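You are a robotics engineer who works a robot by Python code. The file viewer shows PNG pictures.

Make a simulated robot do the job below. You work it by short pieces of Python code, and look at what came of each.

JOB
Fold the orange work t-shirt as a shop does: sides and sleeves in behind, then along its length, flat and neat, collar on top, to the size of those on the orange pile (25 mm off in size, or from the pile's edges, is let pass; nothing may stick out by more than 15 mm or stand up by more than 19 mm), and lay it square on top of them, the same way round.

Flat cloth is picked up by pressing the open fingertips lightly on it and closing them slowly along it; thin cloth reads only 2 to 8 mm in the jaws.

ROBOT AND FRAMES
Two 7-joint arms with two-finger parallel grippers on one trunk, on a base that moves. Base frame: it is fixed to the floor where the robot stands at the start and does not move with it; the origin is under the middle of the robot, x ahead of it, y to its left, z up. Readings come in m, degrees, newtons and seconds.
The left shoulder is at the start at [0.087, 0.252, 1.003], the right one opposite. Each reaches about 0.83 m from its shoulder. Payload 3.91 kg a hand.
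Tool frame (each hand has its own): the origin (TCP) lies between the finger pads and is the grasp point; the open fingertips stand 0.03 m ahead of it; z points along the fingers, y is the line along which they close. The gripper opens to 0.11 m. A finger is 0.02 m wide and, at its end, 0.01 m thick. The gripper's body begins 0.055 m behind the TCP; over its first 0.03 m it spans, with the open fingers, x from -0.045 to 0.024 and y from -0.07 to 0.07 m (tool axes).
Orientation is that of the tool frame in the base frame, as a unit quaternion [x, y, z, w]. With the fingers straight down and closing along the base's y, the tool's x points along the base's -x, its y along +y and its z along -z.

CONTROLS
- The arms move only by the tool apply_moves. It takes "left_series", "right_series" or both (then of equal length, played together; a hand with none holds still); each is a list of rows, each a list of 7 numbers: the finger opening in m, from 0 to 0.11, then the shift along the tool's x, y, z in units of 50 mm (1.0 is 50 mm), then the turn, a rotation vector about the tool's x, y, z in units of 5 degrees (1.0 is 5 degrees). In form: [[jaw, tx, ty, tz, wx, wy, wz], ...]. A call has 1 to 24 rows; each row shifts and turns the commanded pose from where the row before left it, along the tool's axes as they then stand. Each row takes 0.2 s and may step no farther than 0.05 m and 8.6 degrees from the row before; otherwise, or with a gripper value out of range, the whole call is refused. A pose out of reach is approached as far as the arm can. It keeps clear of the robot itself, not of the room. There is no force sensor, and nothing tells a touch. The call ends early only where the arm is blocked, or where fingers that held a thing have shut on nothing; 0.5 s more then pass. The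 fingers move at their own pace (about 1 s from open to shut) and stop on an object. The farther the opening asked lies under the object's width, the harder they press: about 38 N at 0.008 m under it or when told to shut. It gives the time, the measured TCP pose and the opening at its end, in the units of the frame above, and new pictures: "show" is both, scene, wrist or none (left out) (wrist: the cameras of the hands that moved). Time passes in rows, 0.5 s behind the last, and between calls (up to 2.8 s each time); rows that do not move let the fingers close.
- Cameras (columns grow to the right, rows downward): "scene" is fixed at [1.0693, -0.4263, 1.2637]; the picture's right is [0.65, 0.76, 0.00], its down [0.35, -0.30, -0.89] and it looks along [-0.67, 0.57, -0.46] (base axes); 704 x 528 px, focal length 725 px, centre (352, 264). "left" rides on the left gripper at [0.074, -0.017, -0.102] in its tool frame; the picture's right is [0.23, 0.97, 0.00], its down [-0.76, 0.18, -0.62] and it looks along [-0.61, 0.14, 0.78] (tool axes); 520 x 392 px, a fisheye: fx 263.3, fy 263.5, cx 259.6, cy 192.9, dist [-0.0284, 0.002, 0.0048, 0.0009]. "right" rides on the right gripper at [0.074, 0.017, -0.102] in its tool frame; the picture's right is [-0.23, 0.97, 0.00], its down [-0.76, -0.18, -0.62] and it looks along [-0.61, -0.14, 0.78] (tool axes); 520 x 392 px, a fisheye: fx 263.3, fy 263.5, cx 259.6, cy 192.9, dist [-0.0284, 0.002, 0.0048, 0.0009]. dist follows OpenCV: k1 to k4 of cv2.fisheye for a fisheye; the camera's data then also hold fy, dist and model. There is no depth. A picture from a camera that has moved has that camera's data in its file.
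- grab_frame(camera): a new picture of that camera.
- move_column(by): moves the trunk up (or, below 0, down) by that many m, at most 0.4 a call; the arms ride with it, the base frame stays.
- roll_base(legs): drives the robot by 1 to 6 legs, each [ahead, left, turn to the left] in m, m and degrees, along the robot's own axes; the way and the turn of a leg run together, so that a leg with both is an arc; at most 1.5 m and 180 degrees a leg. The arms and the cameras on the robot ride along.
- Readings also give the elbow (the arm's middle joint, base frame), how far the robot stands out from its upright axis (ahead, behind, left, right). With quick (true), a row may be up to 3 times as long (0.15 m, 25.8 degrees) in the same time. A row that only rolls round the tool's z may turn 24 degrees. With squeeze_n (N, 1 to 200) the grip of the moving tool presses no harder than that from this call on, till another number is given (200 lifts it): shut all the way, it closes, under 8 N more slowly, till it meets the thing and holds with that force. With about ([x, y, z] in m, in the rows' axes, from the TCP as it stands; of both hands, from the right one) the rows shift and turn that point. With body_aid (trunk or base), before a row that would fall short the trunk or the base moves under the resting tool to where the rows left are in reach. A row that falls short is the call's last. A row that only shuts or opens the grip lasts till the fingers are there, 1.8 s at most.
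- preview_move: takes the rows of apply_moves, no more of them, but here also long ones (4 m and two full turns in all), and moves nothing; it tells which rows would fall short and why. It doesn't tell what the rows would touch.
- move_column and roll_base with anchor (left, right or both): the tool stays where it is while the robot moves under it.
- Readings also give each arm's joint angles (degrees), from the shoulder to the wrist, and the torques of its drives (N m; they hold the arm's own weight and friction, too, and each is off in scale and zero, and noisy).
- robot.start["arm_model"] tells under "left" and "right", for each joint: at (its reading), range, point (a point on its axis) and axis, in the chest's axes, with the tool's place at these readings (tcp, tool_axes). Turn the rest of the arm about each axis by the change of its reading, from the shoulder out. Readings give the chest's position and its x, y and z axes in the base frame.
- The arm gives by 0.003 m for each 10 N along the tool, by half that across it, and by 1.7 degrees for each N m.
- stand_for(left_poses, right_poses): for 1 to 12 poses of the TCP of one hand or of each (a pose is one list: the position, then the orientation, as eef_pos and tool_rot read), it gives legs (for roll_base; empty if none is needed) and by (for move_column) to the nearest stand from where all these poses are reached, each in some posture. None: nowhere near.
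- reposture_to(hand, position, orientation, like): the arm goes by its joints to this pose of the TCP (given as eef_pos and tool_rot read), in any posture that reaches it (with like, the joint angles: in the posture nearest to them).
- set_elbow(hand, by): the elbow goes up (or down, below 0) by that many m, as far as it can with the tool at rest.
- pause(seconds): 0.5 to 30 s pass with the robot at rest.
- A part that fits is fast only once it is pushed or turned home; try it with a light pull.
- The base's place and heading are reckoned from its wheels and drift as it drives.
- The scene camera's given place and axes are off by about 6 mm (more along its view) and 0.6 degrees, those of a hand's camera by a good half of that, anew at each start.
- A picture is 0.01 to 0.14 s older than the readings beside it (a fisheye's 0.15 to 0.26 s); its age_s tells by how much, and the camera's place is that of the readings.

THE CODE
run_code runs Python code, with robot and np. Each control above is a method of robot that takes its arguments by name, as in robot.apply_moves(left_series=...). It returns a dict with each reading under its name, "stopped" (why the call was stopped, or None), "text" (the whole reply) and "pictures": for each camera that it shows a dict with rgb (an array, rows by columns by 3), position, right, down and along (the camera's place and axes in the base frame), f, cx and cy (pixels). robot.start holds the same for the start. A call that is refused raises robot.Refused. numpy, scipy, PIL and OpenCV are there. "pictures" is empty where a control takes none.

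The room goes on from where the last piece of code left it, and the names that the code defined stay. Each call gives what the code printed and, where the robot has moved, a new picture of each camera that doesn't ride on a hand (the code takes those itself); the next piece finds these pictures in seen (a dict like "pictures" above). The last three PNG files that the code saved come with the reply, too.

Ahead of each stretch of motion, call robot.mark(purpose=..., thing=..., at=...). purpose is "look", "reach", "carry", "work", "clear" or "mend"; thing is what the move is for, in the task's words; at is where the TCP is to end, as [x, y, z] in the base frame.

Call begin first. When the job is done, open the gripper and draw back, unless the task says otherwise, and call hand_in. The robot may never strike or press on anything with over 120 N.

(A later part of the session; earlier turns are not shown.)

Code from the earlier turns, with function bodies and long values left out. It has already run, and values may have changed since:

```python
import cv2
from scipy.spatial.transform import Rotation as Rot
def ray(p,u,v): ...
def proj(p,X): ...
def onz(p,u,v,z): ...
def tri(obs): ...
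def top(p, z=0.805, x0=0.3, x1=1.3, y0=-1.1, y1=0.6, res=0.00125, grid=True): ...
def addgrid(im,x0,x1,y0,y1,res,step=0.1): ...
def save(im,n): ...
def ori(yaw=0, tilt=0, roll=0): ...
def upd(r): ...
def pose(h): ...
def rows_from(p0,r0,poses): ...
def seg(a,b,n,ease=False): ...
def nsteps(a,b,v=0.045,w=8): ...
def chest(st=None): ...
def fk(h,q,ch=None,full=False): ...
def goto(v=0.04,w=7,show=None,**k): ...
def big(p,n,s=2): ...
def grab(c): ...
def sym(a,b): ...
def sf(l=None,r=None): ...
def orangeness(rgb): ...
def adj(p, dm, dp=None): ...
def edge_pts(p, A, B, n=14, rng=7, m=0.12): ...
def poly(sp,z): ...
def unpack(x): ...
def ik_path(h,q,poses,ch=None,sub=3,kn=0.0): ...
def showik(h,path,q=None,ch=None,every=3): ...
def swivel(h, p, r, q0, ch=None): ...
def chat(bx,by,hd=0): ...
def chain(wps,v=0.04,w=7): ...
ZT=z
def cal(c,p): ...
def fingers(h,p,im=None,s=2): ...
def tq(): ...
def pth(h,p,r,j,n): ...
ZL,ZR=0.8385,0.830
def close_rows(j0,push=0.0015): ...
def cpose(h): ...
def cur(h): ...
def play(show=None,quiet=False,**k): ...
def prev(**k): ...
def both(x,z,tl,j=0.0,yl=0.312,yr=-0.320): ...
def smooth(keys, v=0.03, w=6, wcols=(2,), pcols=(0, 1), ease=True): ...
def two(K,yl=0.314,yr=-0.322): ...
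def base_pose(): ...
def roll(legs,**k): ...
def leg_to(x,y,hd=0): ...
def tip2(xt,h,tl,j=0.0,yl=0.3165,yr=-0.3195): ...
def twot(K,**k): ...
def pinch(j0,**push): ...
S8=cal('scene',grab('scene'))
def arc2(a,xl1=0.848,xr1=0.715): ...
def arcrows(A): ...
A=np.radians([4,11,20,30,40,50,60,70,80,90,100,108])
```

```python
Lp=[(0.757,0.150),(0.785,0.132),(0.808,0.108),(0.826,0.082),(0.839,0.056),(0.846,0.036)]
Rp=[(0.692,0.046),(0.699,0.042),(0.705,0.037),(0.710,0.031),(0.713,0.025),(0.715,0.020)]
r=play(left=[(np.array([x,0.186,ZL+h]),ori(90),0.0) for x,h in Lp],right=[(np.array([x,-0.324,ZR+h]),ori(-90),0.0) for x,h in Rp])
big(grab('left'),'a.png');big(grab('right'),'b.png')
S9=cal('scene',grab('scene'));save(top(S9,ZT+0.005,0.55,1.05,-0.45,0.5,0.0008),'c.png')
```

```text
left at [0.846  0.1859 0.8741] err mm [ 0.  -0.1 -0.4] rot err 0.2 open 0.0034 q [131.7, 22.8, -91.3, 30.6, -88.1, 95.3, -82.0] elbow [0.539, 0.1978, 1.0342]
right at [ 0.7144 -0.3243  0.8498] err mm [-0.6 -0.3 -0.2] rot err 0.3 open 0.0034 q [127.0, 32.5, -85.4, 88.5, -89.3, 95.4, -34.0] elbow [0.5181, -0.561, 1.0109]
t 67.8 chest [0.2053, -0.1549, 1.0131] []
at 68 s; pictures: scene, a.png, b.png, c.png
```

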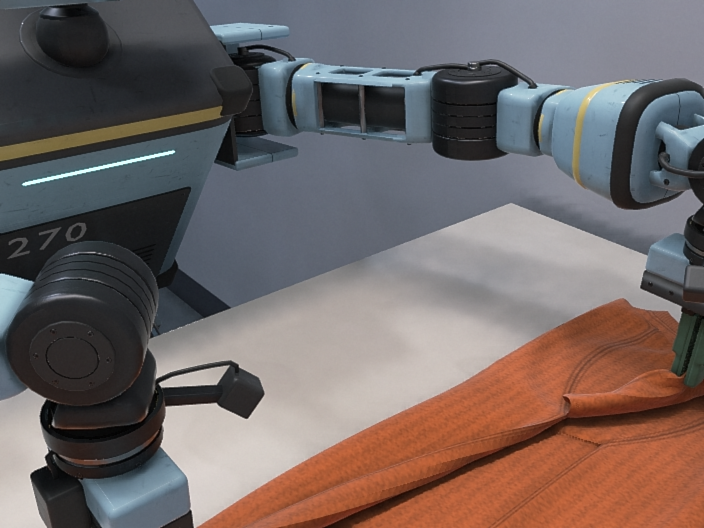

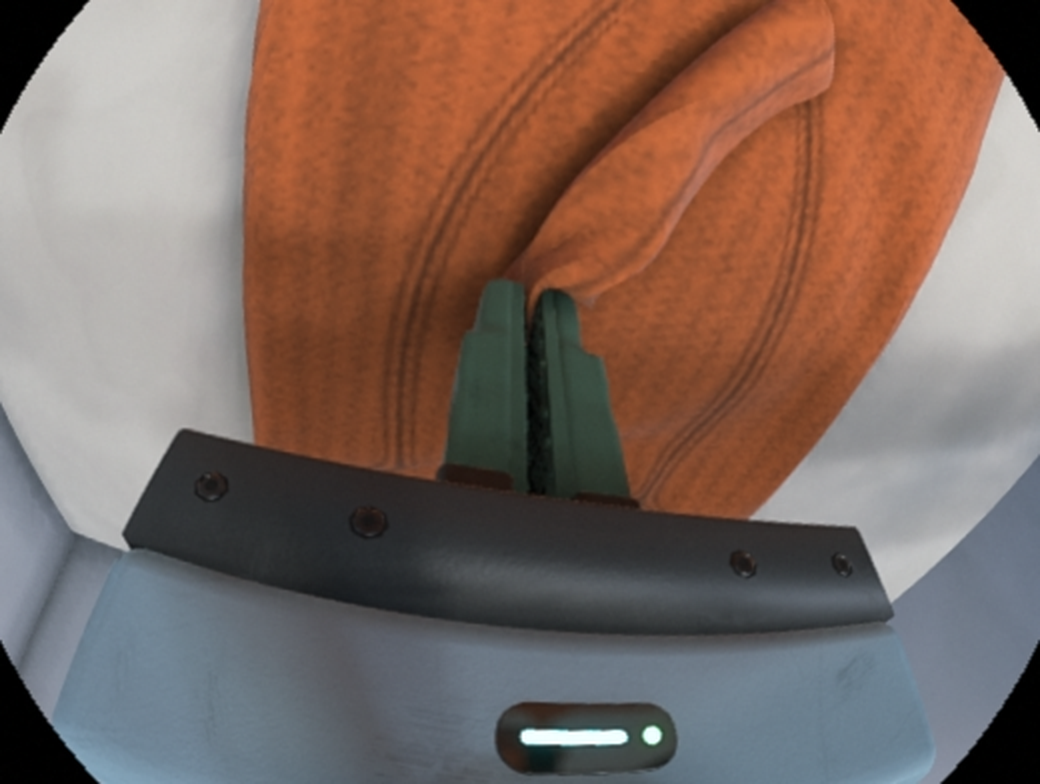

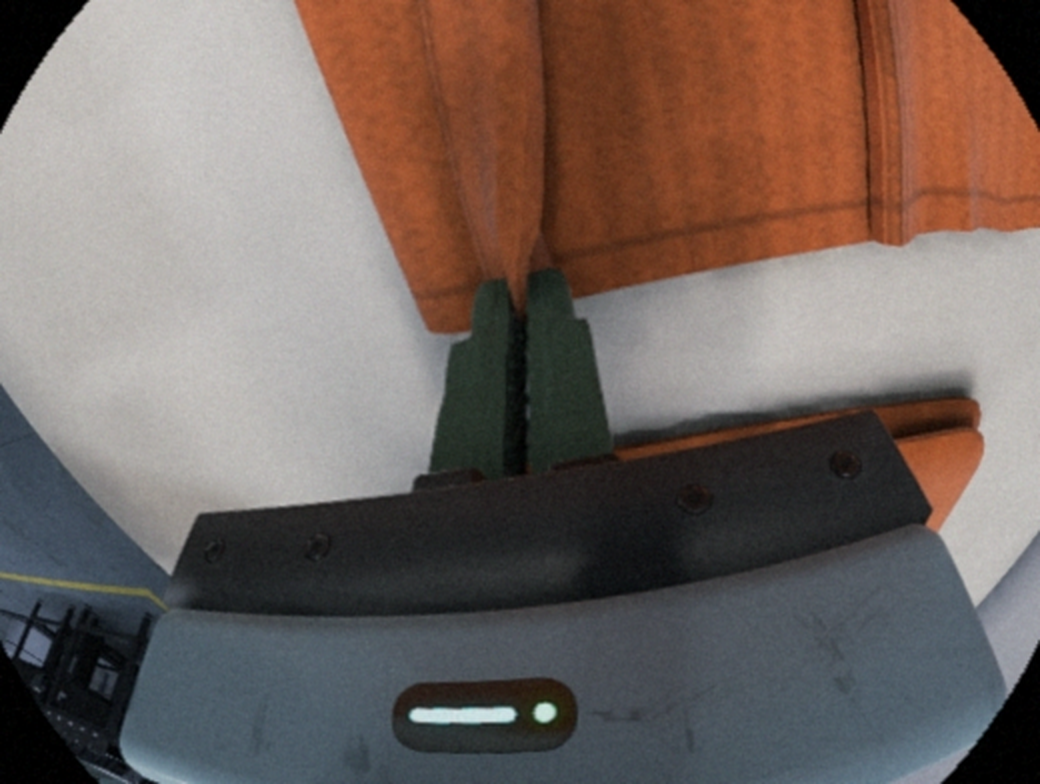

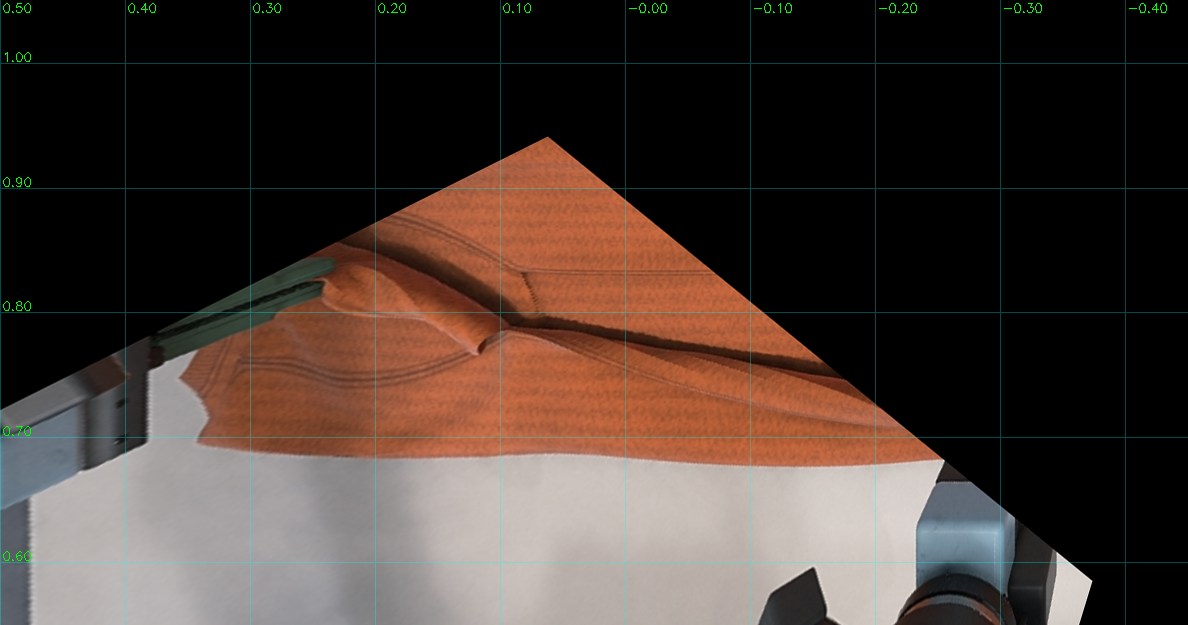

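```python
robot.mark(purpose='clear',thing='orange t-shirt, second side fold',at=[0.80,0.17,1.0])
Lp=[(0.846,0.028,0.0),(0.846,0.028,0.03),(0.844,0.034,0.06),(0.842,0.05,0.07),(0.838,0.075,0.07),(0.83,0.105,0.07),(0.82,0.135,0.07),(0.81,0.16,0.07),(0.805,0.175,0.07)]
Rp=[(0.716,0.019,0.0),(0.716,0.020,0.03),(0.716,0.028,0.06),(0.718,0.045,0.07),(0.725,0.072,0.07),(0.735,0.10,0.07),(0.75,0.13,0.07),(0.765,0.16,0.07),(0.775,0.175,0.07)]
r=play(left=[(np.array([x,0.186,ZL+h]),ori(90),j) for x,h,j in Lp],right=[(np.array([x,-0.324,ZR+h]),ori(-90),j) for x,h,j in Rp])
L10,R10=cal('left',grab('left')),cal('right',grab('right'))
big(L10,'a.png');big(R10,'b.png')
S10=cal('scene',grab('scene'));save(top(S10,ZT+0.005,0.55,1.05,-0.45,0.5,0.0008),'c.png')
```

```text
left at [0.8041 0.1864 1.0139] err mm [-0.9  0.4  0.4] rot err 0.1 open 0.0703 q [145.4, 27.3, -91.8, 39.6, -84.4, 108.0, -77.0] elbow [0.513, 0.2229, 1.1048]
right at [ 0.7732 -0.3241  1.0052] err mm [-1.8 -0.1  0.2] rot err 0.1 open 0.0703 q [143.1, 19.2, -85.9, 57.1, -81.3, 107.0, -50.2] elbow [0.5299, -0.4879, 1.1009]
t 70.4 chest [0.205, -0.1549, 1.0134] []
at 70 s; pictures: scene, a.png, b.png, c.png
```

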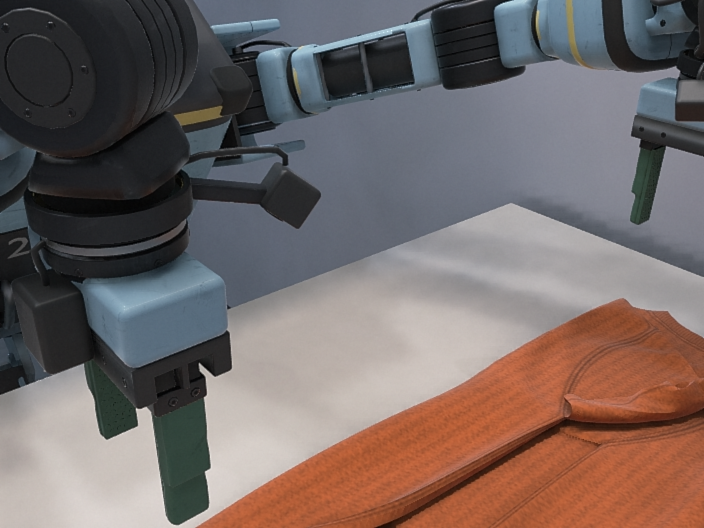

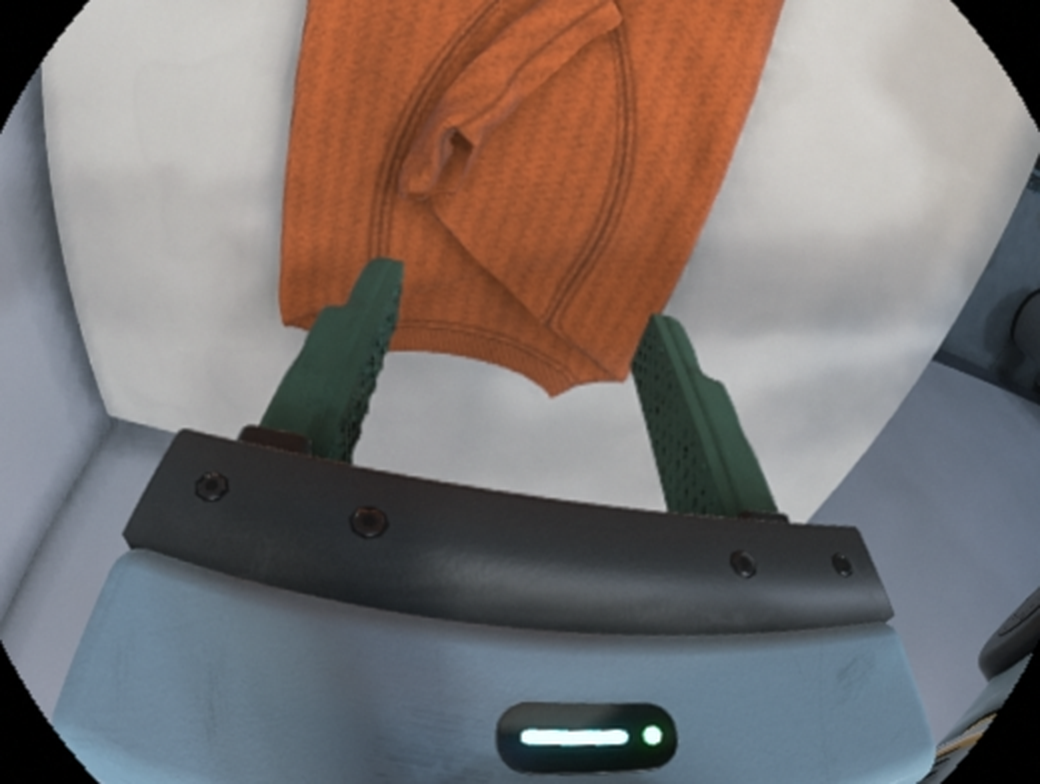

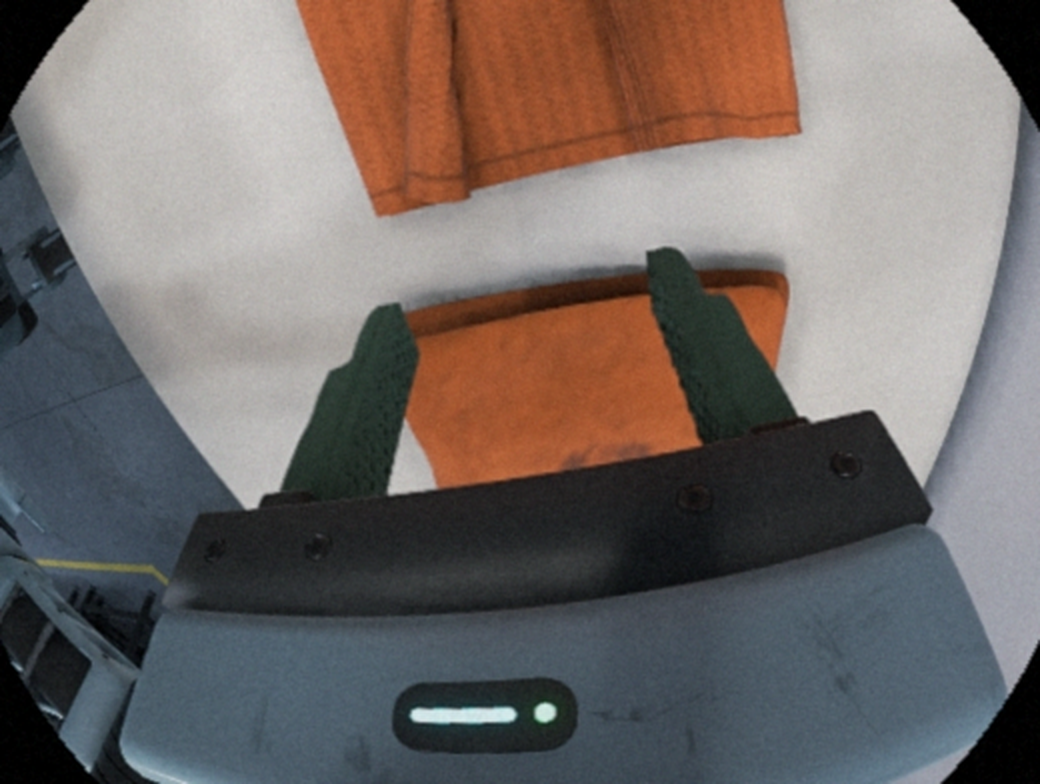

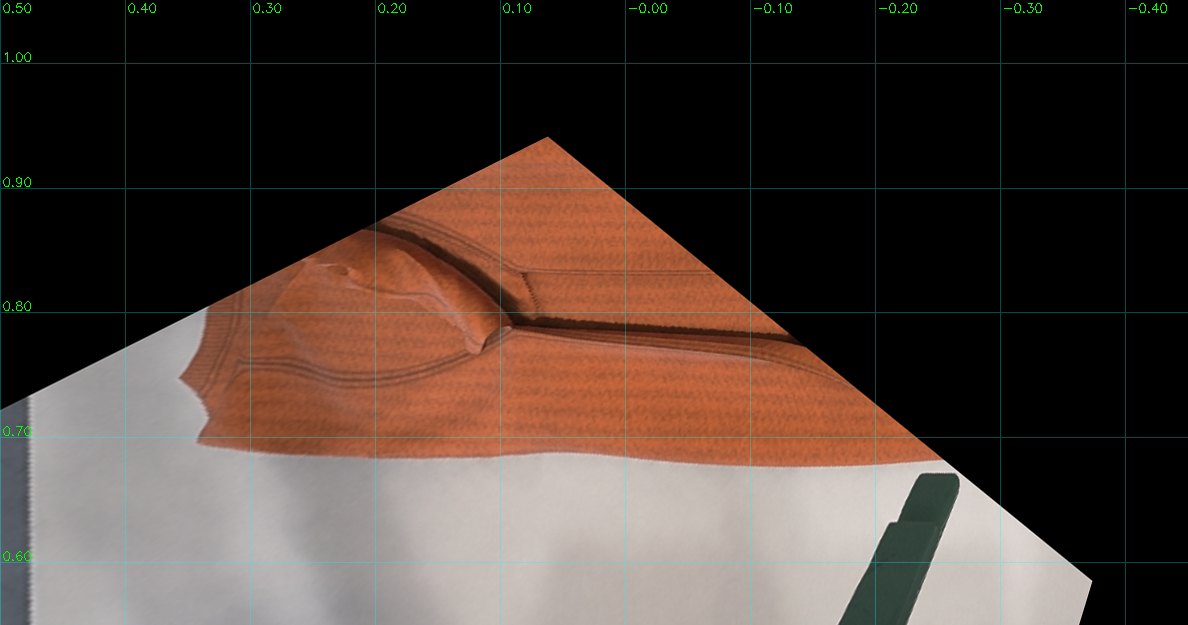

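```python
def crop(p,u0,v0,u1,v1,s):
    im=cv2.resize(p['rgb'][v0:v1,u0:u1],None,fx=s,fy=s,interpolation=cv2.INTER_CUBIC)
    f=im.astype(float); g=cv2.GaussianBlur(f,(0,0),s*3); im=np.clip(f+0.8*(f-g),0,255).astype(np.uint8)
    for u in range((u0//20+1)*20,u1,20): cv2.putText(im,str(u),(int((u-u0+.5)*s)-10,12),0,0.4,(0,255,0),1); cv2.line(im,(int((u-u0+.5)*s),14),(int((u-u0+.5)*s),22),(0,255,0),1)
    for v in range((v0//20+1)*20,v1,20): cv2.putText(im,str(v),(10,int((v-v0+.5)*s)+4),0,0.4,(0,255,0),1); cv2.line(im,(0,int((v-v0+.5)*s)),(8,int((v-v0+.5)*s)),(0,255,0),1)
    return im
save(crop(S10,520,330,704,470,6),'a.png');save(crop(L10,170,0,340,130,7),'b.png')
save(np.hstack([top(L10,ZT+0.012,0.62,1.0,0.02,0.40,0.0006),top(R10,ZT+0.008,0.62,1.0,-0.45,-0.15,0.0006)]),'c.png')
```

```text
at 70 s; pictures: a.png, b.png, c.png
```

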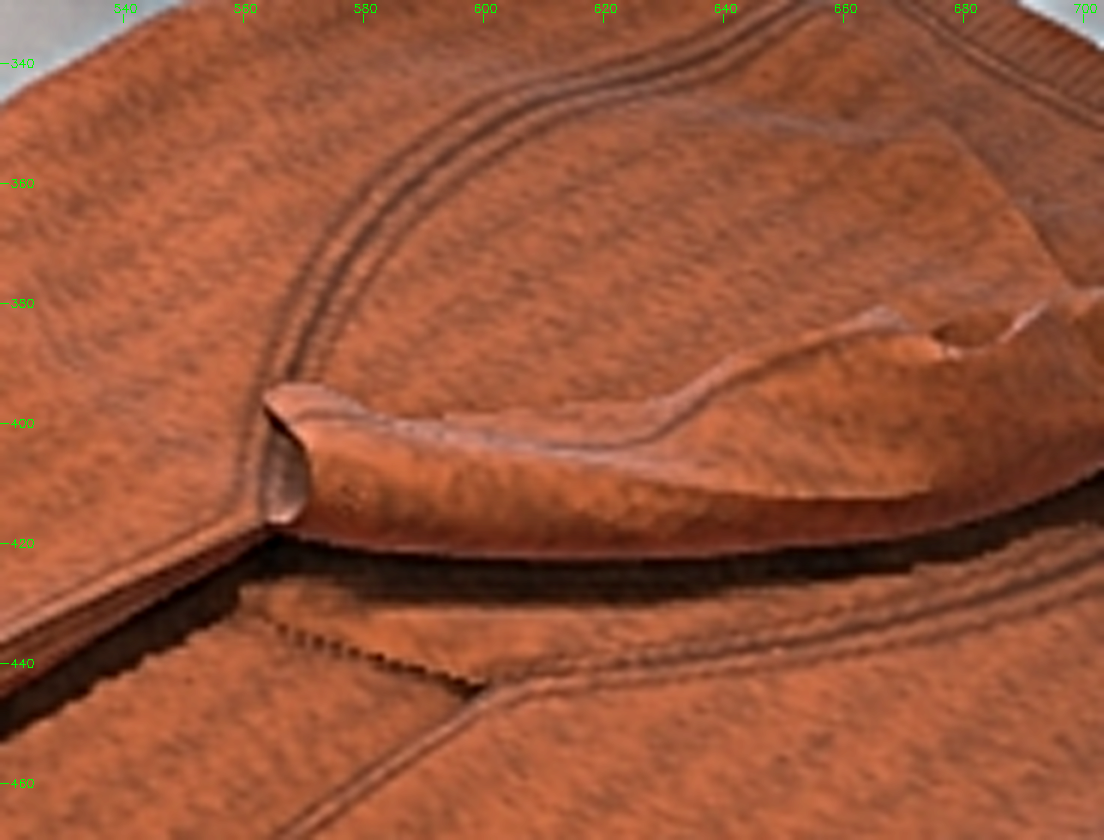

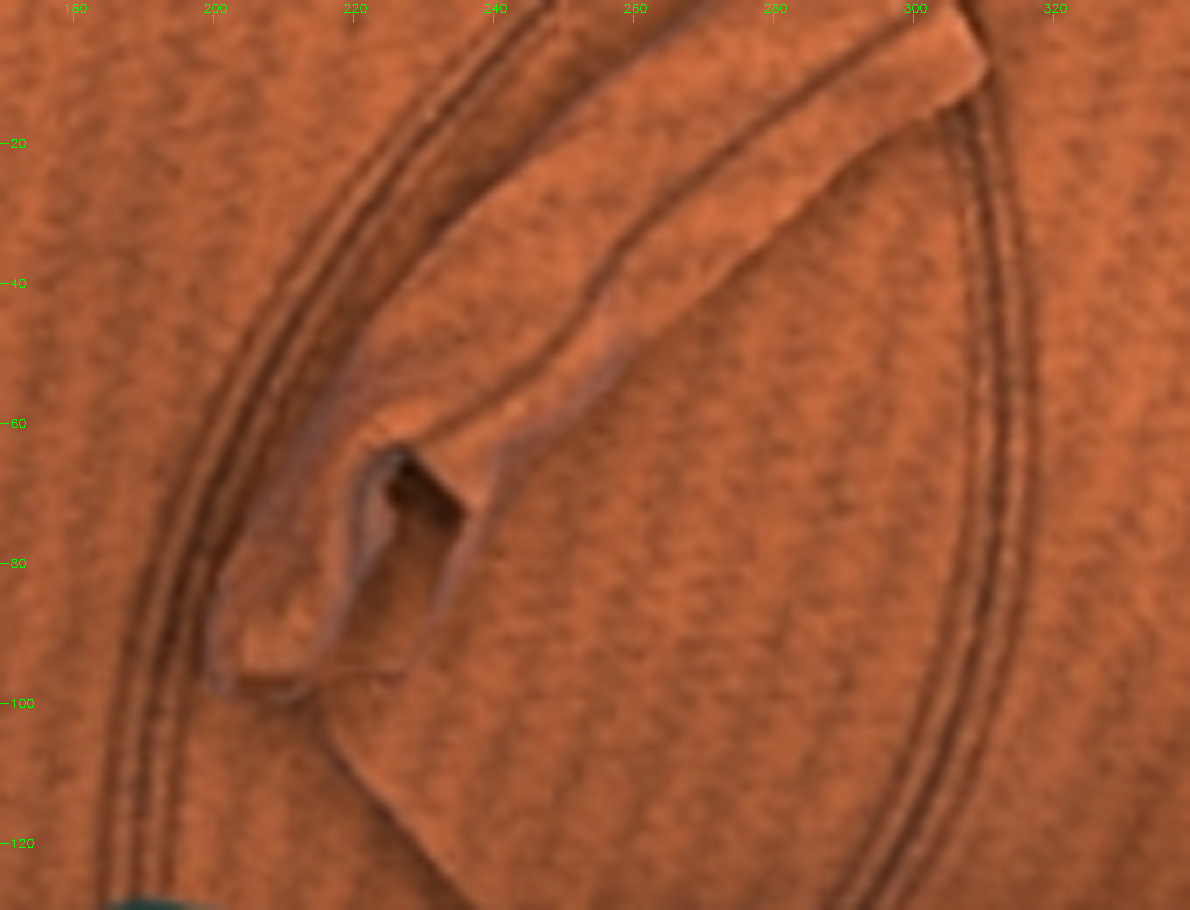

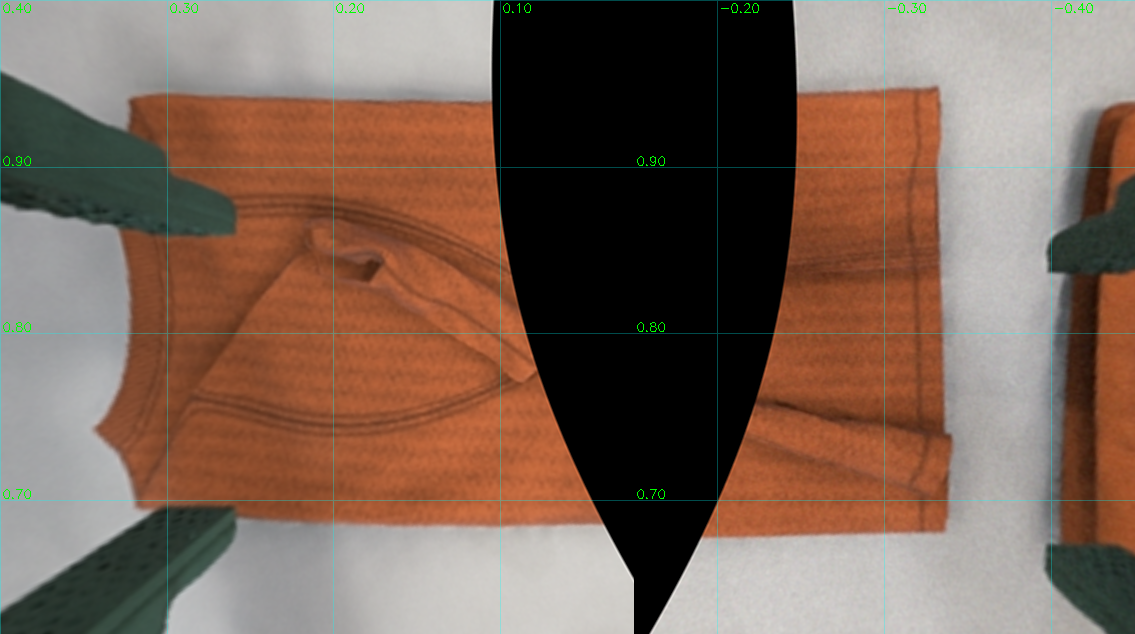

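```python
save(crop(S10,590,280,704,360,8),'a.png');save(crop(L10,230,130,340,215,8),'b.png')
a=onz(S10,667.5,311.5,ZT+.002);b_=onz(L10,276,199,ZT+.002);print(a,b_)
L10s=dict(L10);L10s['position']=L10['position']+(a-b_)
print('lip corner',tri([(S10,564,396),(L10s,310.5,9.5)]))
print('lip apex',tri([(S10,666,382),(L10s,238,73)]))
print('shoulder seam',tri([(S10,659,328),(L10s,274,166)]))
print('shoulder corner',tri([(S10,625,298),(L10s,313,190)]))
```

```text
[0.74722495 0.36089011 0.80556326] [0.73847038 0.35246194 0.80556326]
lip corner (array([0.7806, 0.0965, 0.8259]), array([0.0007, 0.0007]))
lip apex (array([0.8368, 0.1827, 0.8354]), array([0.0005, 0.0005]))
shoulder seam (array([0.7682, 0.2977, 0.8176]), array([0.0003, 0.0003]))
shoulder corner (array([0.7073, 0.3212, 0.8219]), array([0.0023, 0.0023]))
at 70 s; pictures: a.png, b.png
```

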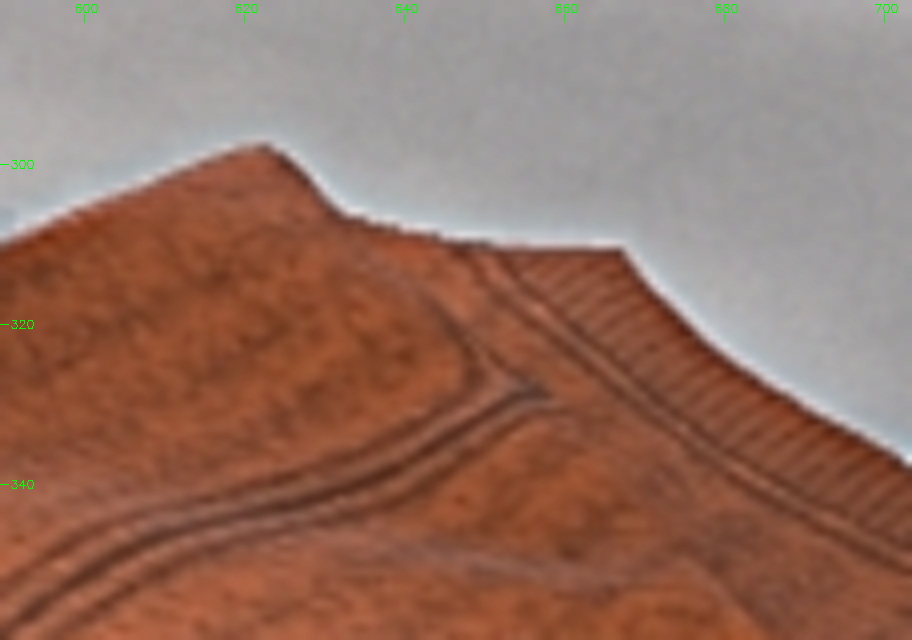

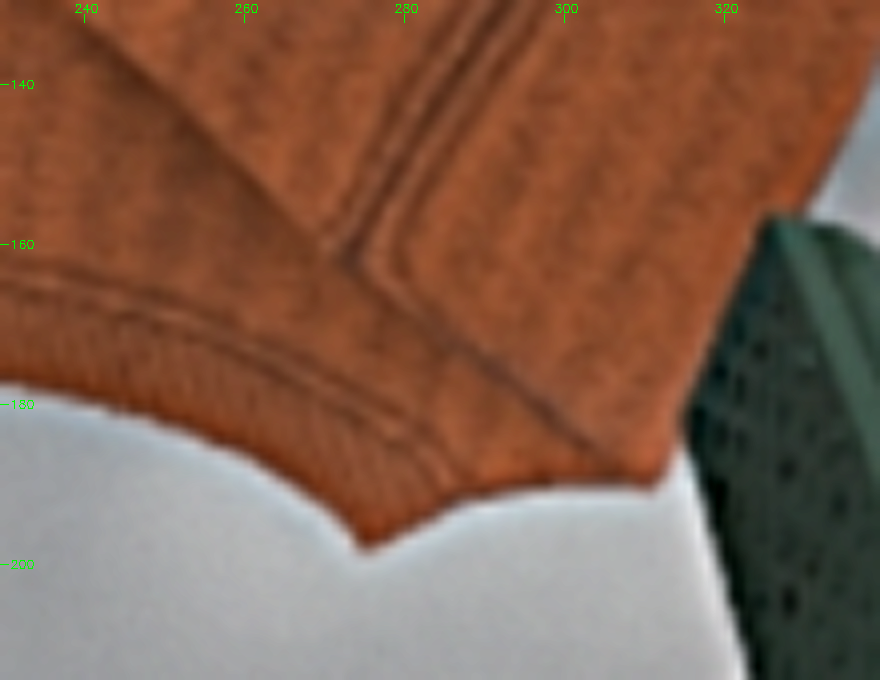

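```python
def axori(yaw,dirv,tl):
    d=np.array([dirv[0],dirv[1],0.]);d/=np.linalg.norm(d)
    return Rot.from_rotvec(np.cross([0,0,-1],d)*np.radians(tl))*ori(yaw)
def tipP(p,r,j): return (np.array(p,float)-r.apply([0,0,0.03]),r,j)
nrm=np.array([0.87,-0.49]);c0=np.array([0.803,0.137])
def swL(s,h,tl): 
    c=c0+nrm*s; return tipP([c[0],c[1],0.8365-0.03+h+0.01*np.sin(np.radians(tl))],axori(151,nrm,tl),0.05)
def swR(x,h): return (np.array([x,-0.296,ZR+h]),ori(0),0.045)
aL=swL(-0.028,0.035,3);aR=swR(0.690,0.035)
n=max(nsteps(cur('left'),aL,0.035,7),nsteps(cur('right'),aR,0.035,7))
pl=seg(cur('left'),aL,n,True)+[swL(*k) for k in[(-0.026,0.022,3),(-0.02,0.015,4),(-0.008,0.014,5),(0.006,0.014,7),(0.02,0.014,9),(0.034,0.014,11),(0.048,0.014,13),(0.062,0.014,16),(0.076,0.015,19),(0.088,0.022,21),(0.094,0.045,22)]]
pr=seg(cur('right'),aR,n,True)+[swR(*k) for k in[(0.690,0.022),(0.693,0.014),(0.703,0.011),(0.716,0.010),(0.73,0.009),(0.744,0.009),(0.758,0.009),(0.772,0.009),(0.786,0.009),(0.798,0.016),(0.804,0.04)]]
print(len(pl));prev(left=pl[1:] if len(pl)>24 else pl,right=pr[1:] if len(pl)>24 else pr)
for zt in(1.05,1.15,1.2):
  for rl in(0,30):
    l=[([0.915,-0.305,0.838],ori(180)),([0.915,-0.305,zt],ori(180,0,rl)),([0.915,0.0,0.845],ori(180))]
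    rr_=[([0.712,-0.305,0.838],ori(0)),([0.712,-0.305,zt],ori(0,0,rl)),([0.712,0.0,0.845],ori(0))]
    print(zt,rl,sf(l,rr_),'| only first two',sf(l[:2],rr_[:2]))
print(base_pose())
```

```text
24
every row is in reach
1.05 0 legs: None by: None | only first two legs: [[0.225, -0.225, 0.0]] by: 0.1
1.05 30 legs: None by: None | only first two legs: [[0.225, -0.3, 0.0]] by: 0.1
1.15 0 legs: None by: None | only first two legs: [[0.225, -0.15, 0.0], [0.0, 0.0, -15.0]] by: 0.2
1.15 30 legs: None by: None | only first two legs: [[0.225, -0.225, 0.0], [0.0, 0.0, -15.0]] by: 0.2
1.2 0 legs: None by: None | only first two legs: [[0.225, -0.15, 0.0], [0.0, 0.0, -15.0]] by: 0.2
1.2 30 legs: None by: None | only first two legs: [[0.225, -0.225, 0.0], [0.0, 0.0, -15.0]] by: 0.2
[ 0.1331 -0.1568 -0.1   ]
at 70 s; pictures: scene
```

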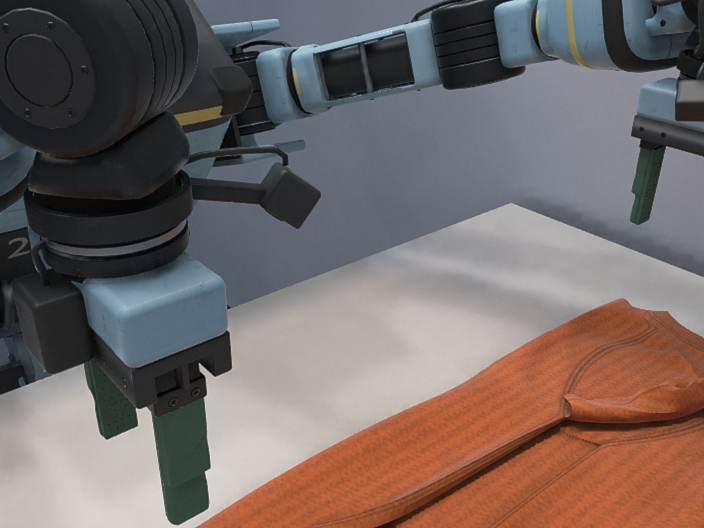

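```python
pl=[(p+[0,0,0.001],q,j) for p,q,j in pl]
robot.mark(purpose='work',thing='orange t-shirt: brush the curled sleeve end and hem corner flat',at=[0.875,0.095,0.86])
r=play(left=pl,right=pr)
L11,R11,S11=cal('left',grab('left')),cal('right',grab('right')),cal('scene',grab('scene'))
big(L11,'a.png');big(R11,'b.png')
save(top(S11,ZT+0.008,0.55,1.05,-0.45,0.5,0.0008),'c.png')
```

```text
left at [0.8743 0.0961 0.8845] err mm [-0.7 -0.4  0.4] rot err 0.3 open 0.0502 q [129.9, 29.7, -86.6, 55.1, -88.6, 74.9, -3.3] elbow [0.525, 0.235, 1.026]
right at [ 0.8023 -0.296   0.8701] err mm [-1.7  0.   0.1] rot err 0.2 open 0.0433 q [129.7, 15.7, -86.2, 55.5, -89.6, 96.2, -140.4] elbow [0.549, -0.4691, 1.027]
t 75.6 chest [0.2052, -0.1549, 1.013] []
at 76 s; pictures: scene, a.png, b.png, c.png
```

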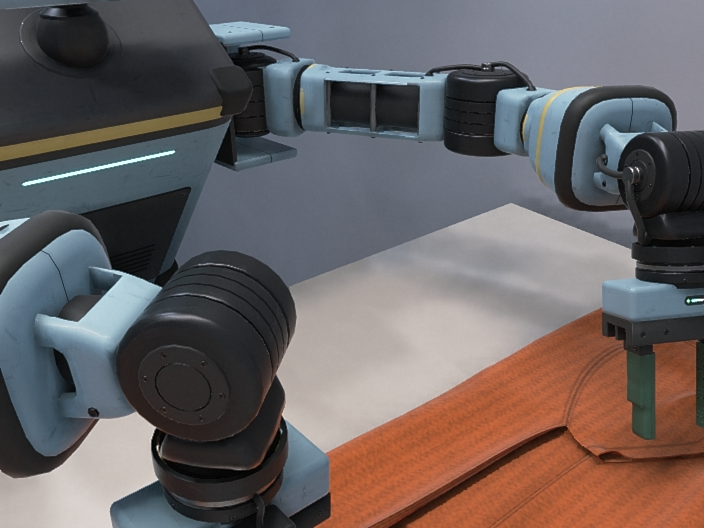

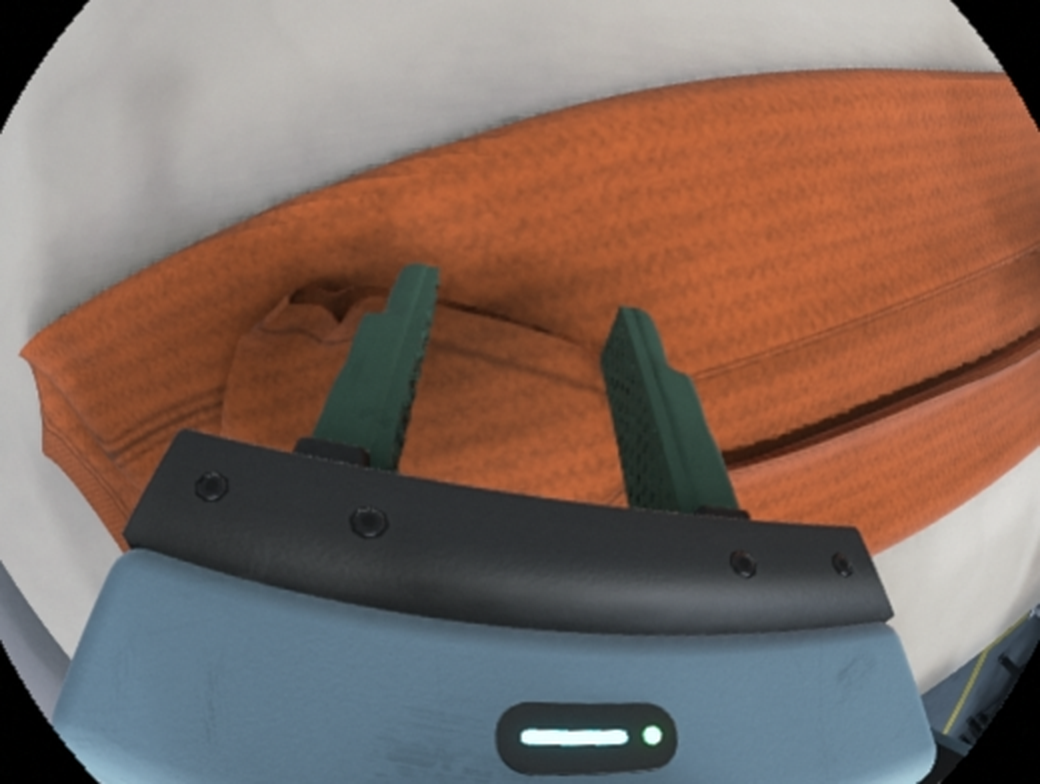

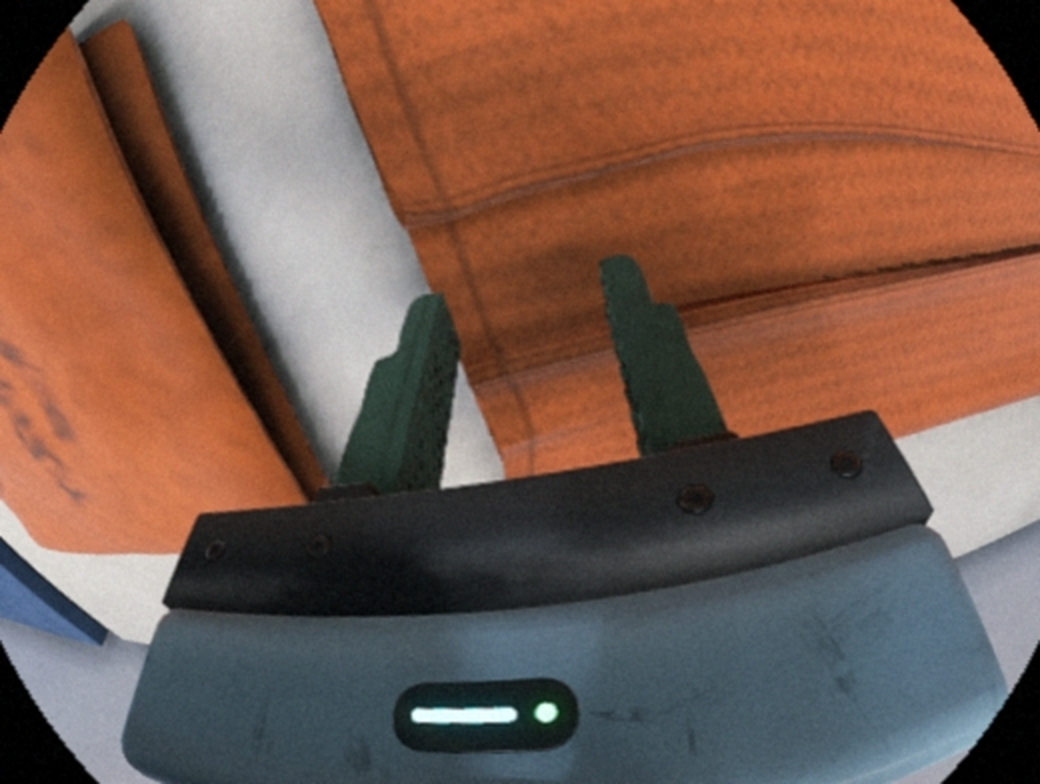

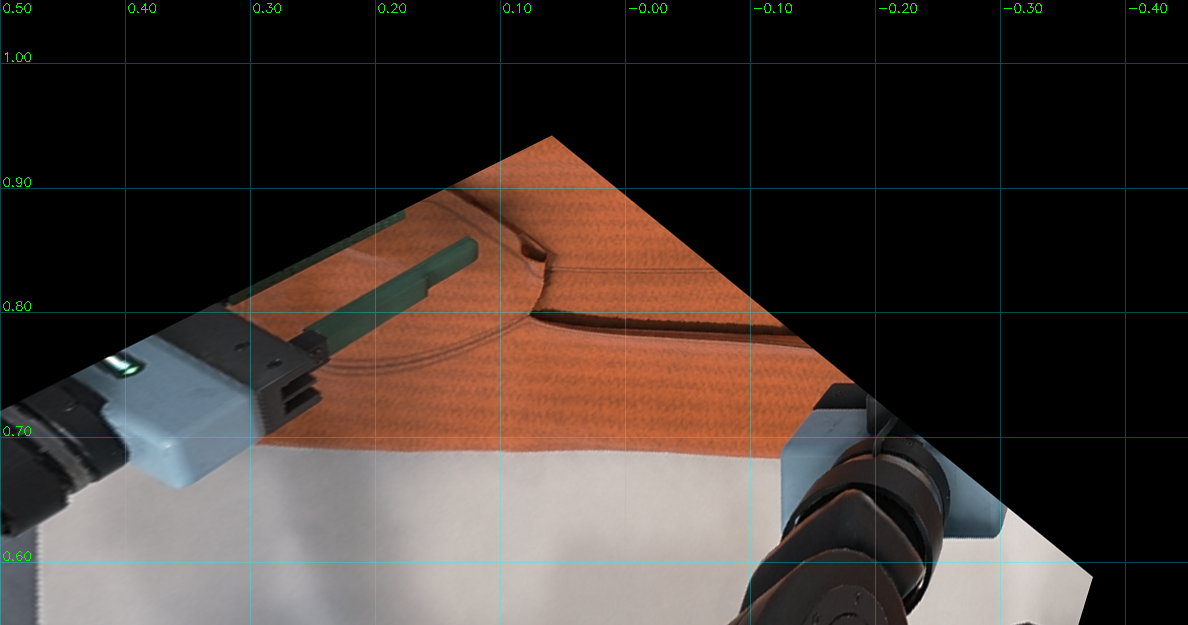

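```python
save(crop(L11,90,110,240,220,8),'a.png')
save(top(L11,ZT+0.010,0.62,1.02,-0.4,0.40,0.0007),'b.png');save(top(R11,ZT+0.006,0.62,1.02,-0.5,0.1,0.0007),'c.png')
```

```text
at 76 s; pictures: a.png, b.png, c.png
```

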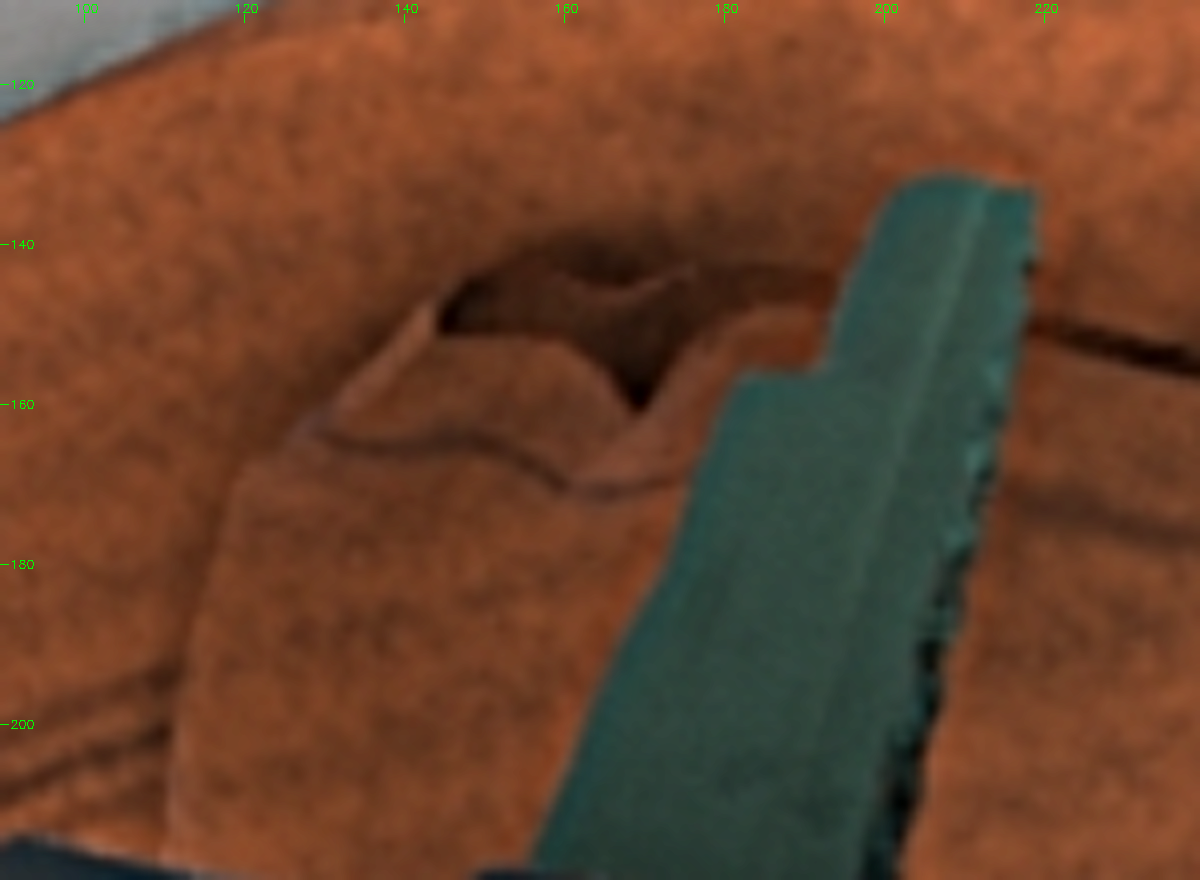

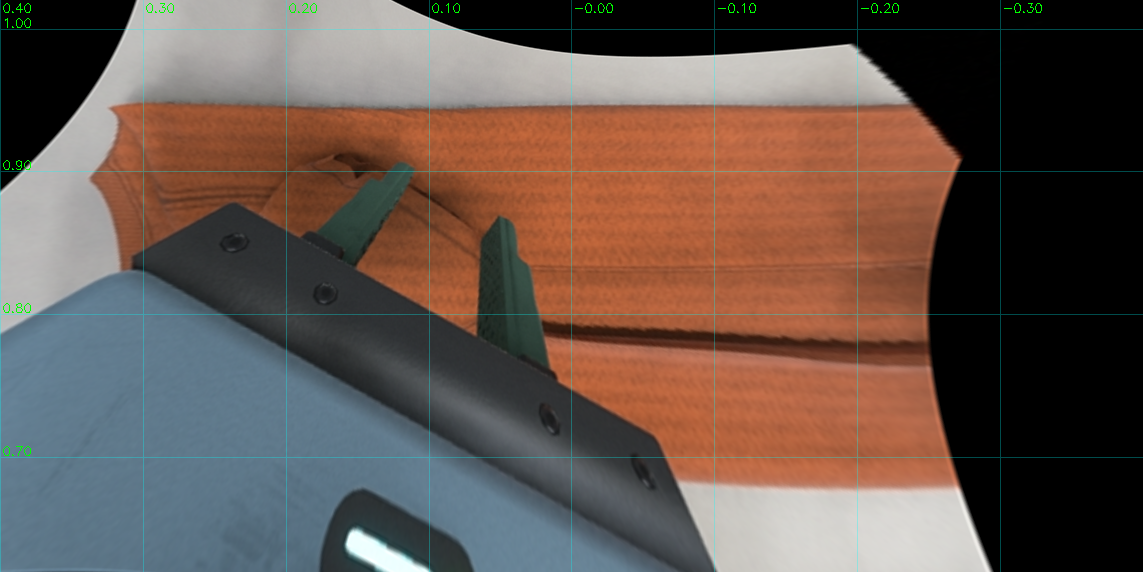

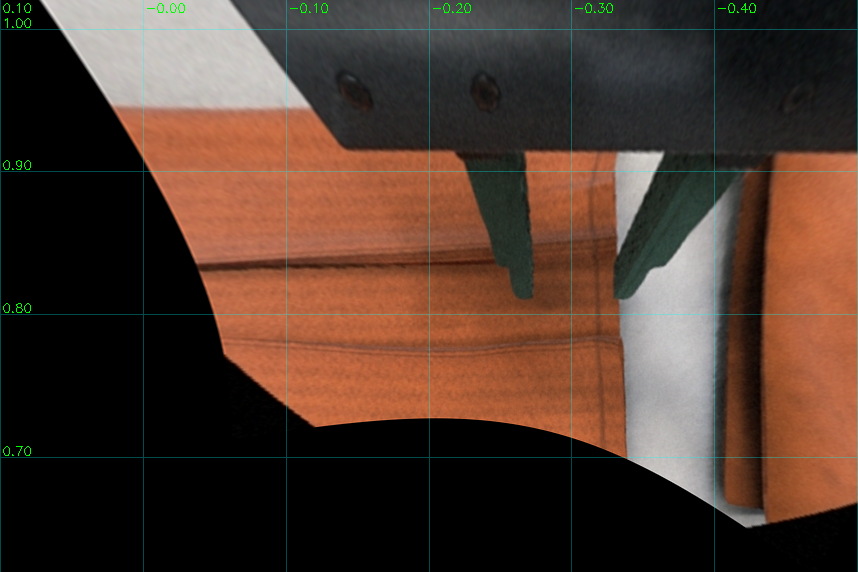

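```python
c1=np.array([0.889,0.126])
def pat(s,h,tl=22):
    c=c1+nrm*s; return tipP([c[0],c[1],0.8375-0.03+h+0.01*np.sin(np.radians(tl))],axori(151,nrm,tl),0.05)
pl=[pat(*k) for k in[(-0.008,0.046),(-0.014,0.036),(-0.012,0.022),(-0.006,0.012),(0.002,0.007),(0.010,0.007),(0.017,0.009),(0.020,0.025),(0.016,0.05),(0.008,0.075)]]
prev(left=pl)
robot.mark(purpose='work',thing='orange t-shirt: pat the sleeve tip flat',at=[0.885,0.125,0.85])
r=play(left=pl)
L12=cal('left',grab('left'));big(L12,'a.png');save(crop(L12,130,90,300,210,7),'b.png')
```

```text
every row is in reach
left at [0.886  0.128  0.9143] err mm [-0.2  0.4  0.2] rot err 0.2 open 0.0502 q [132.7, 28.6, -86.5, 46.6, -85.9, 77.4, -10.8] elbow [0.5259, 0.23, 1.0411]
t 78.0 chest [0.2052, -0.1549, 1.0132] []
at 78 s; pictures: scene, a.png, b.png
```

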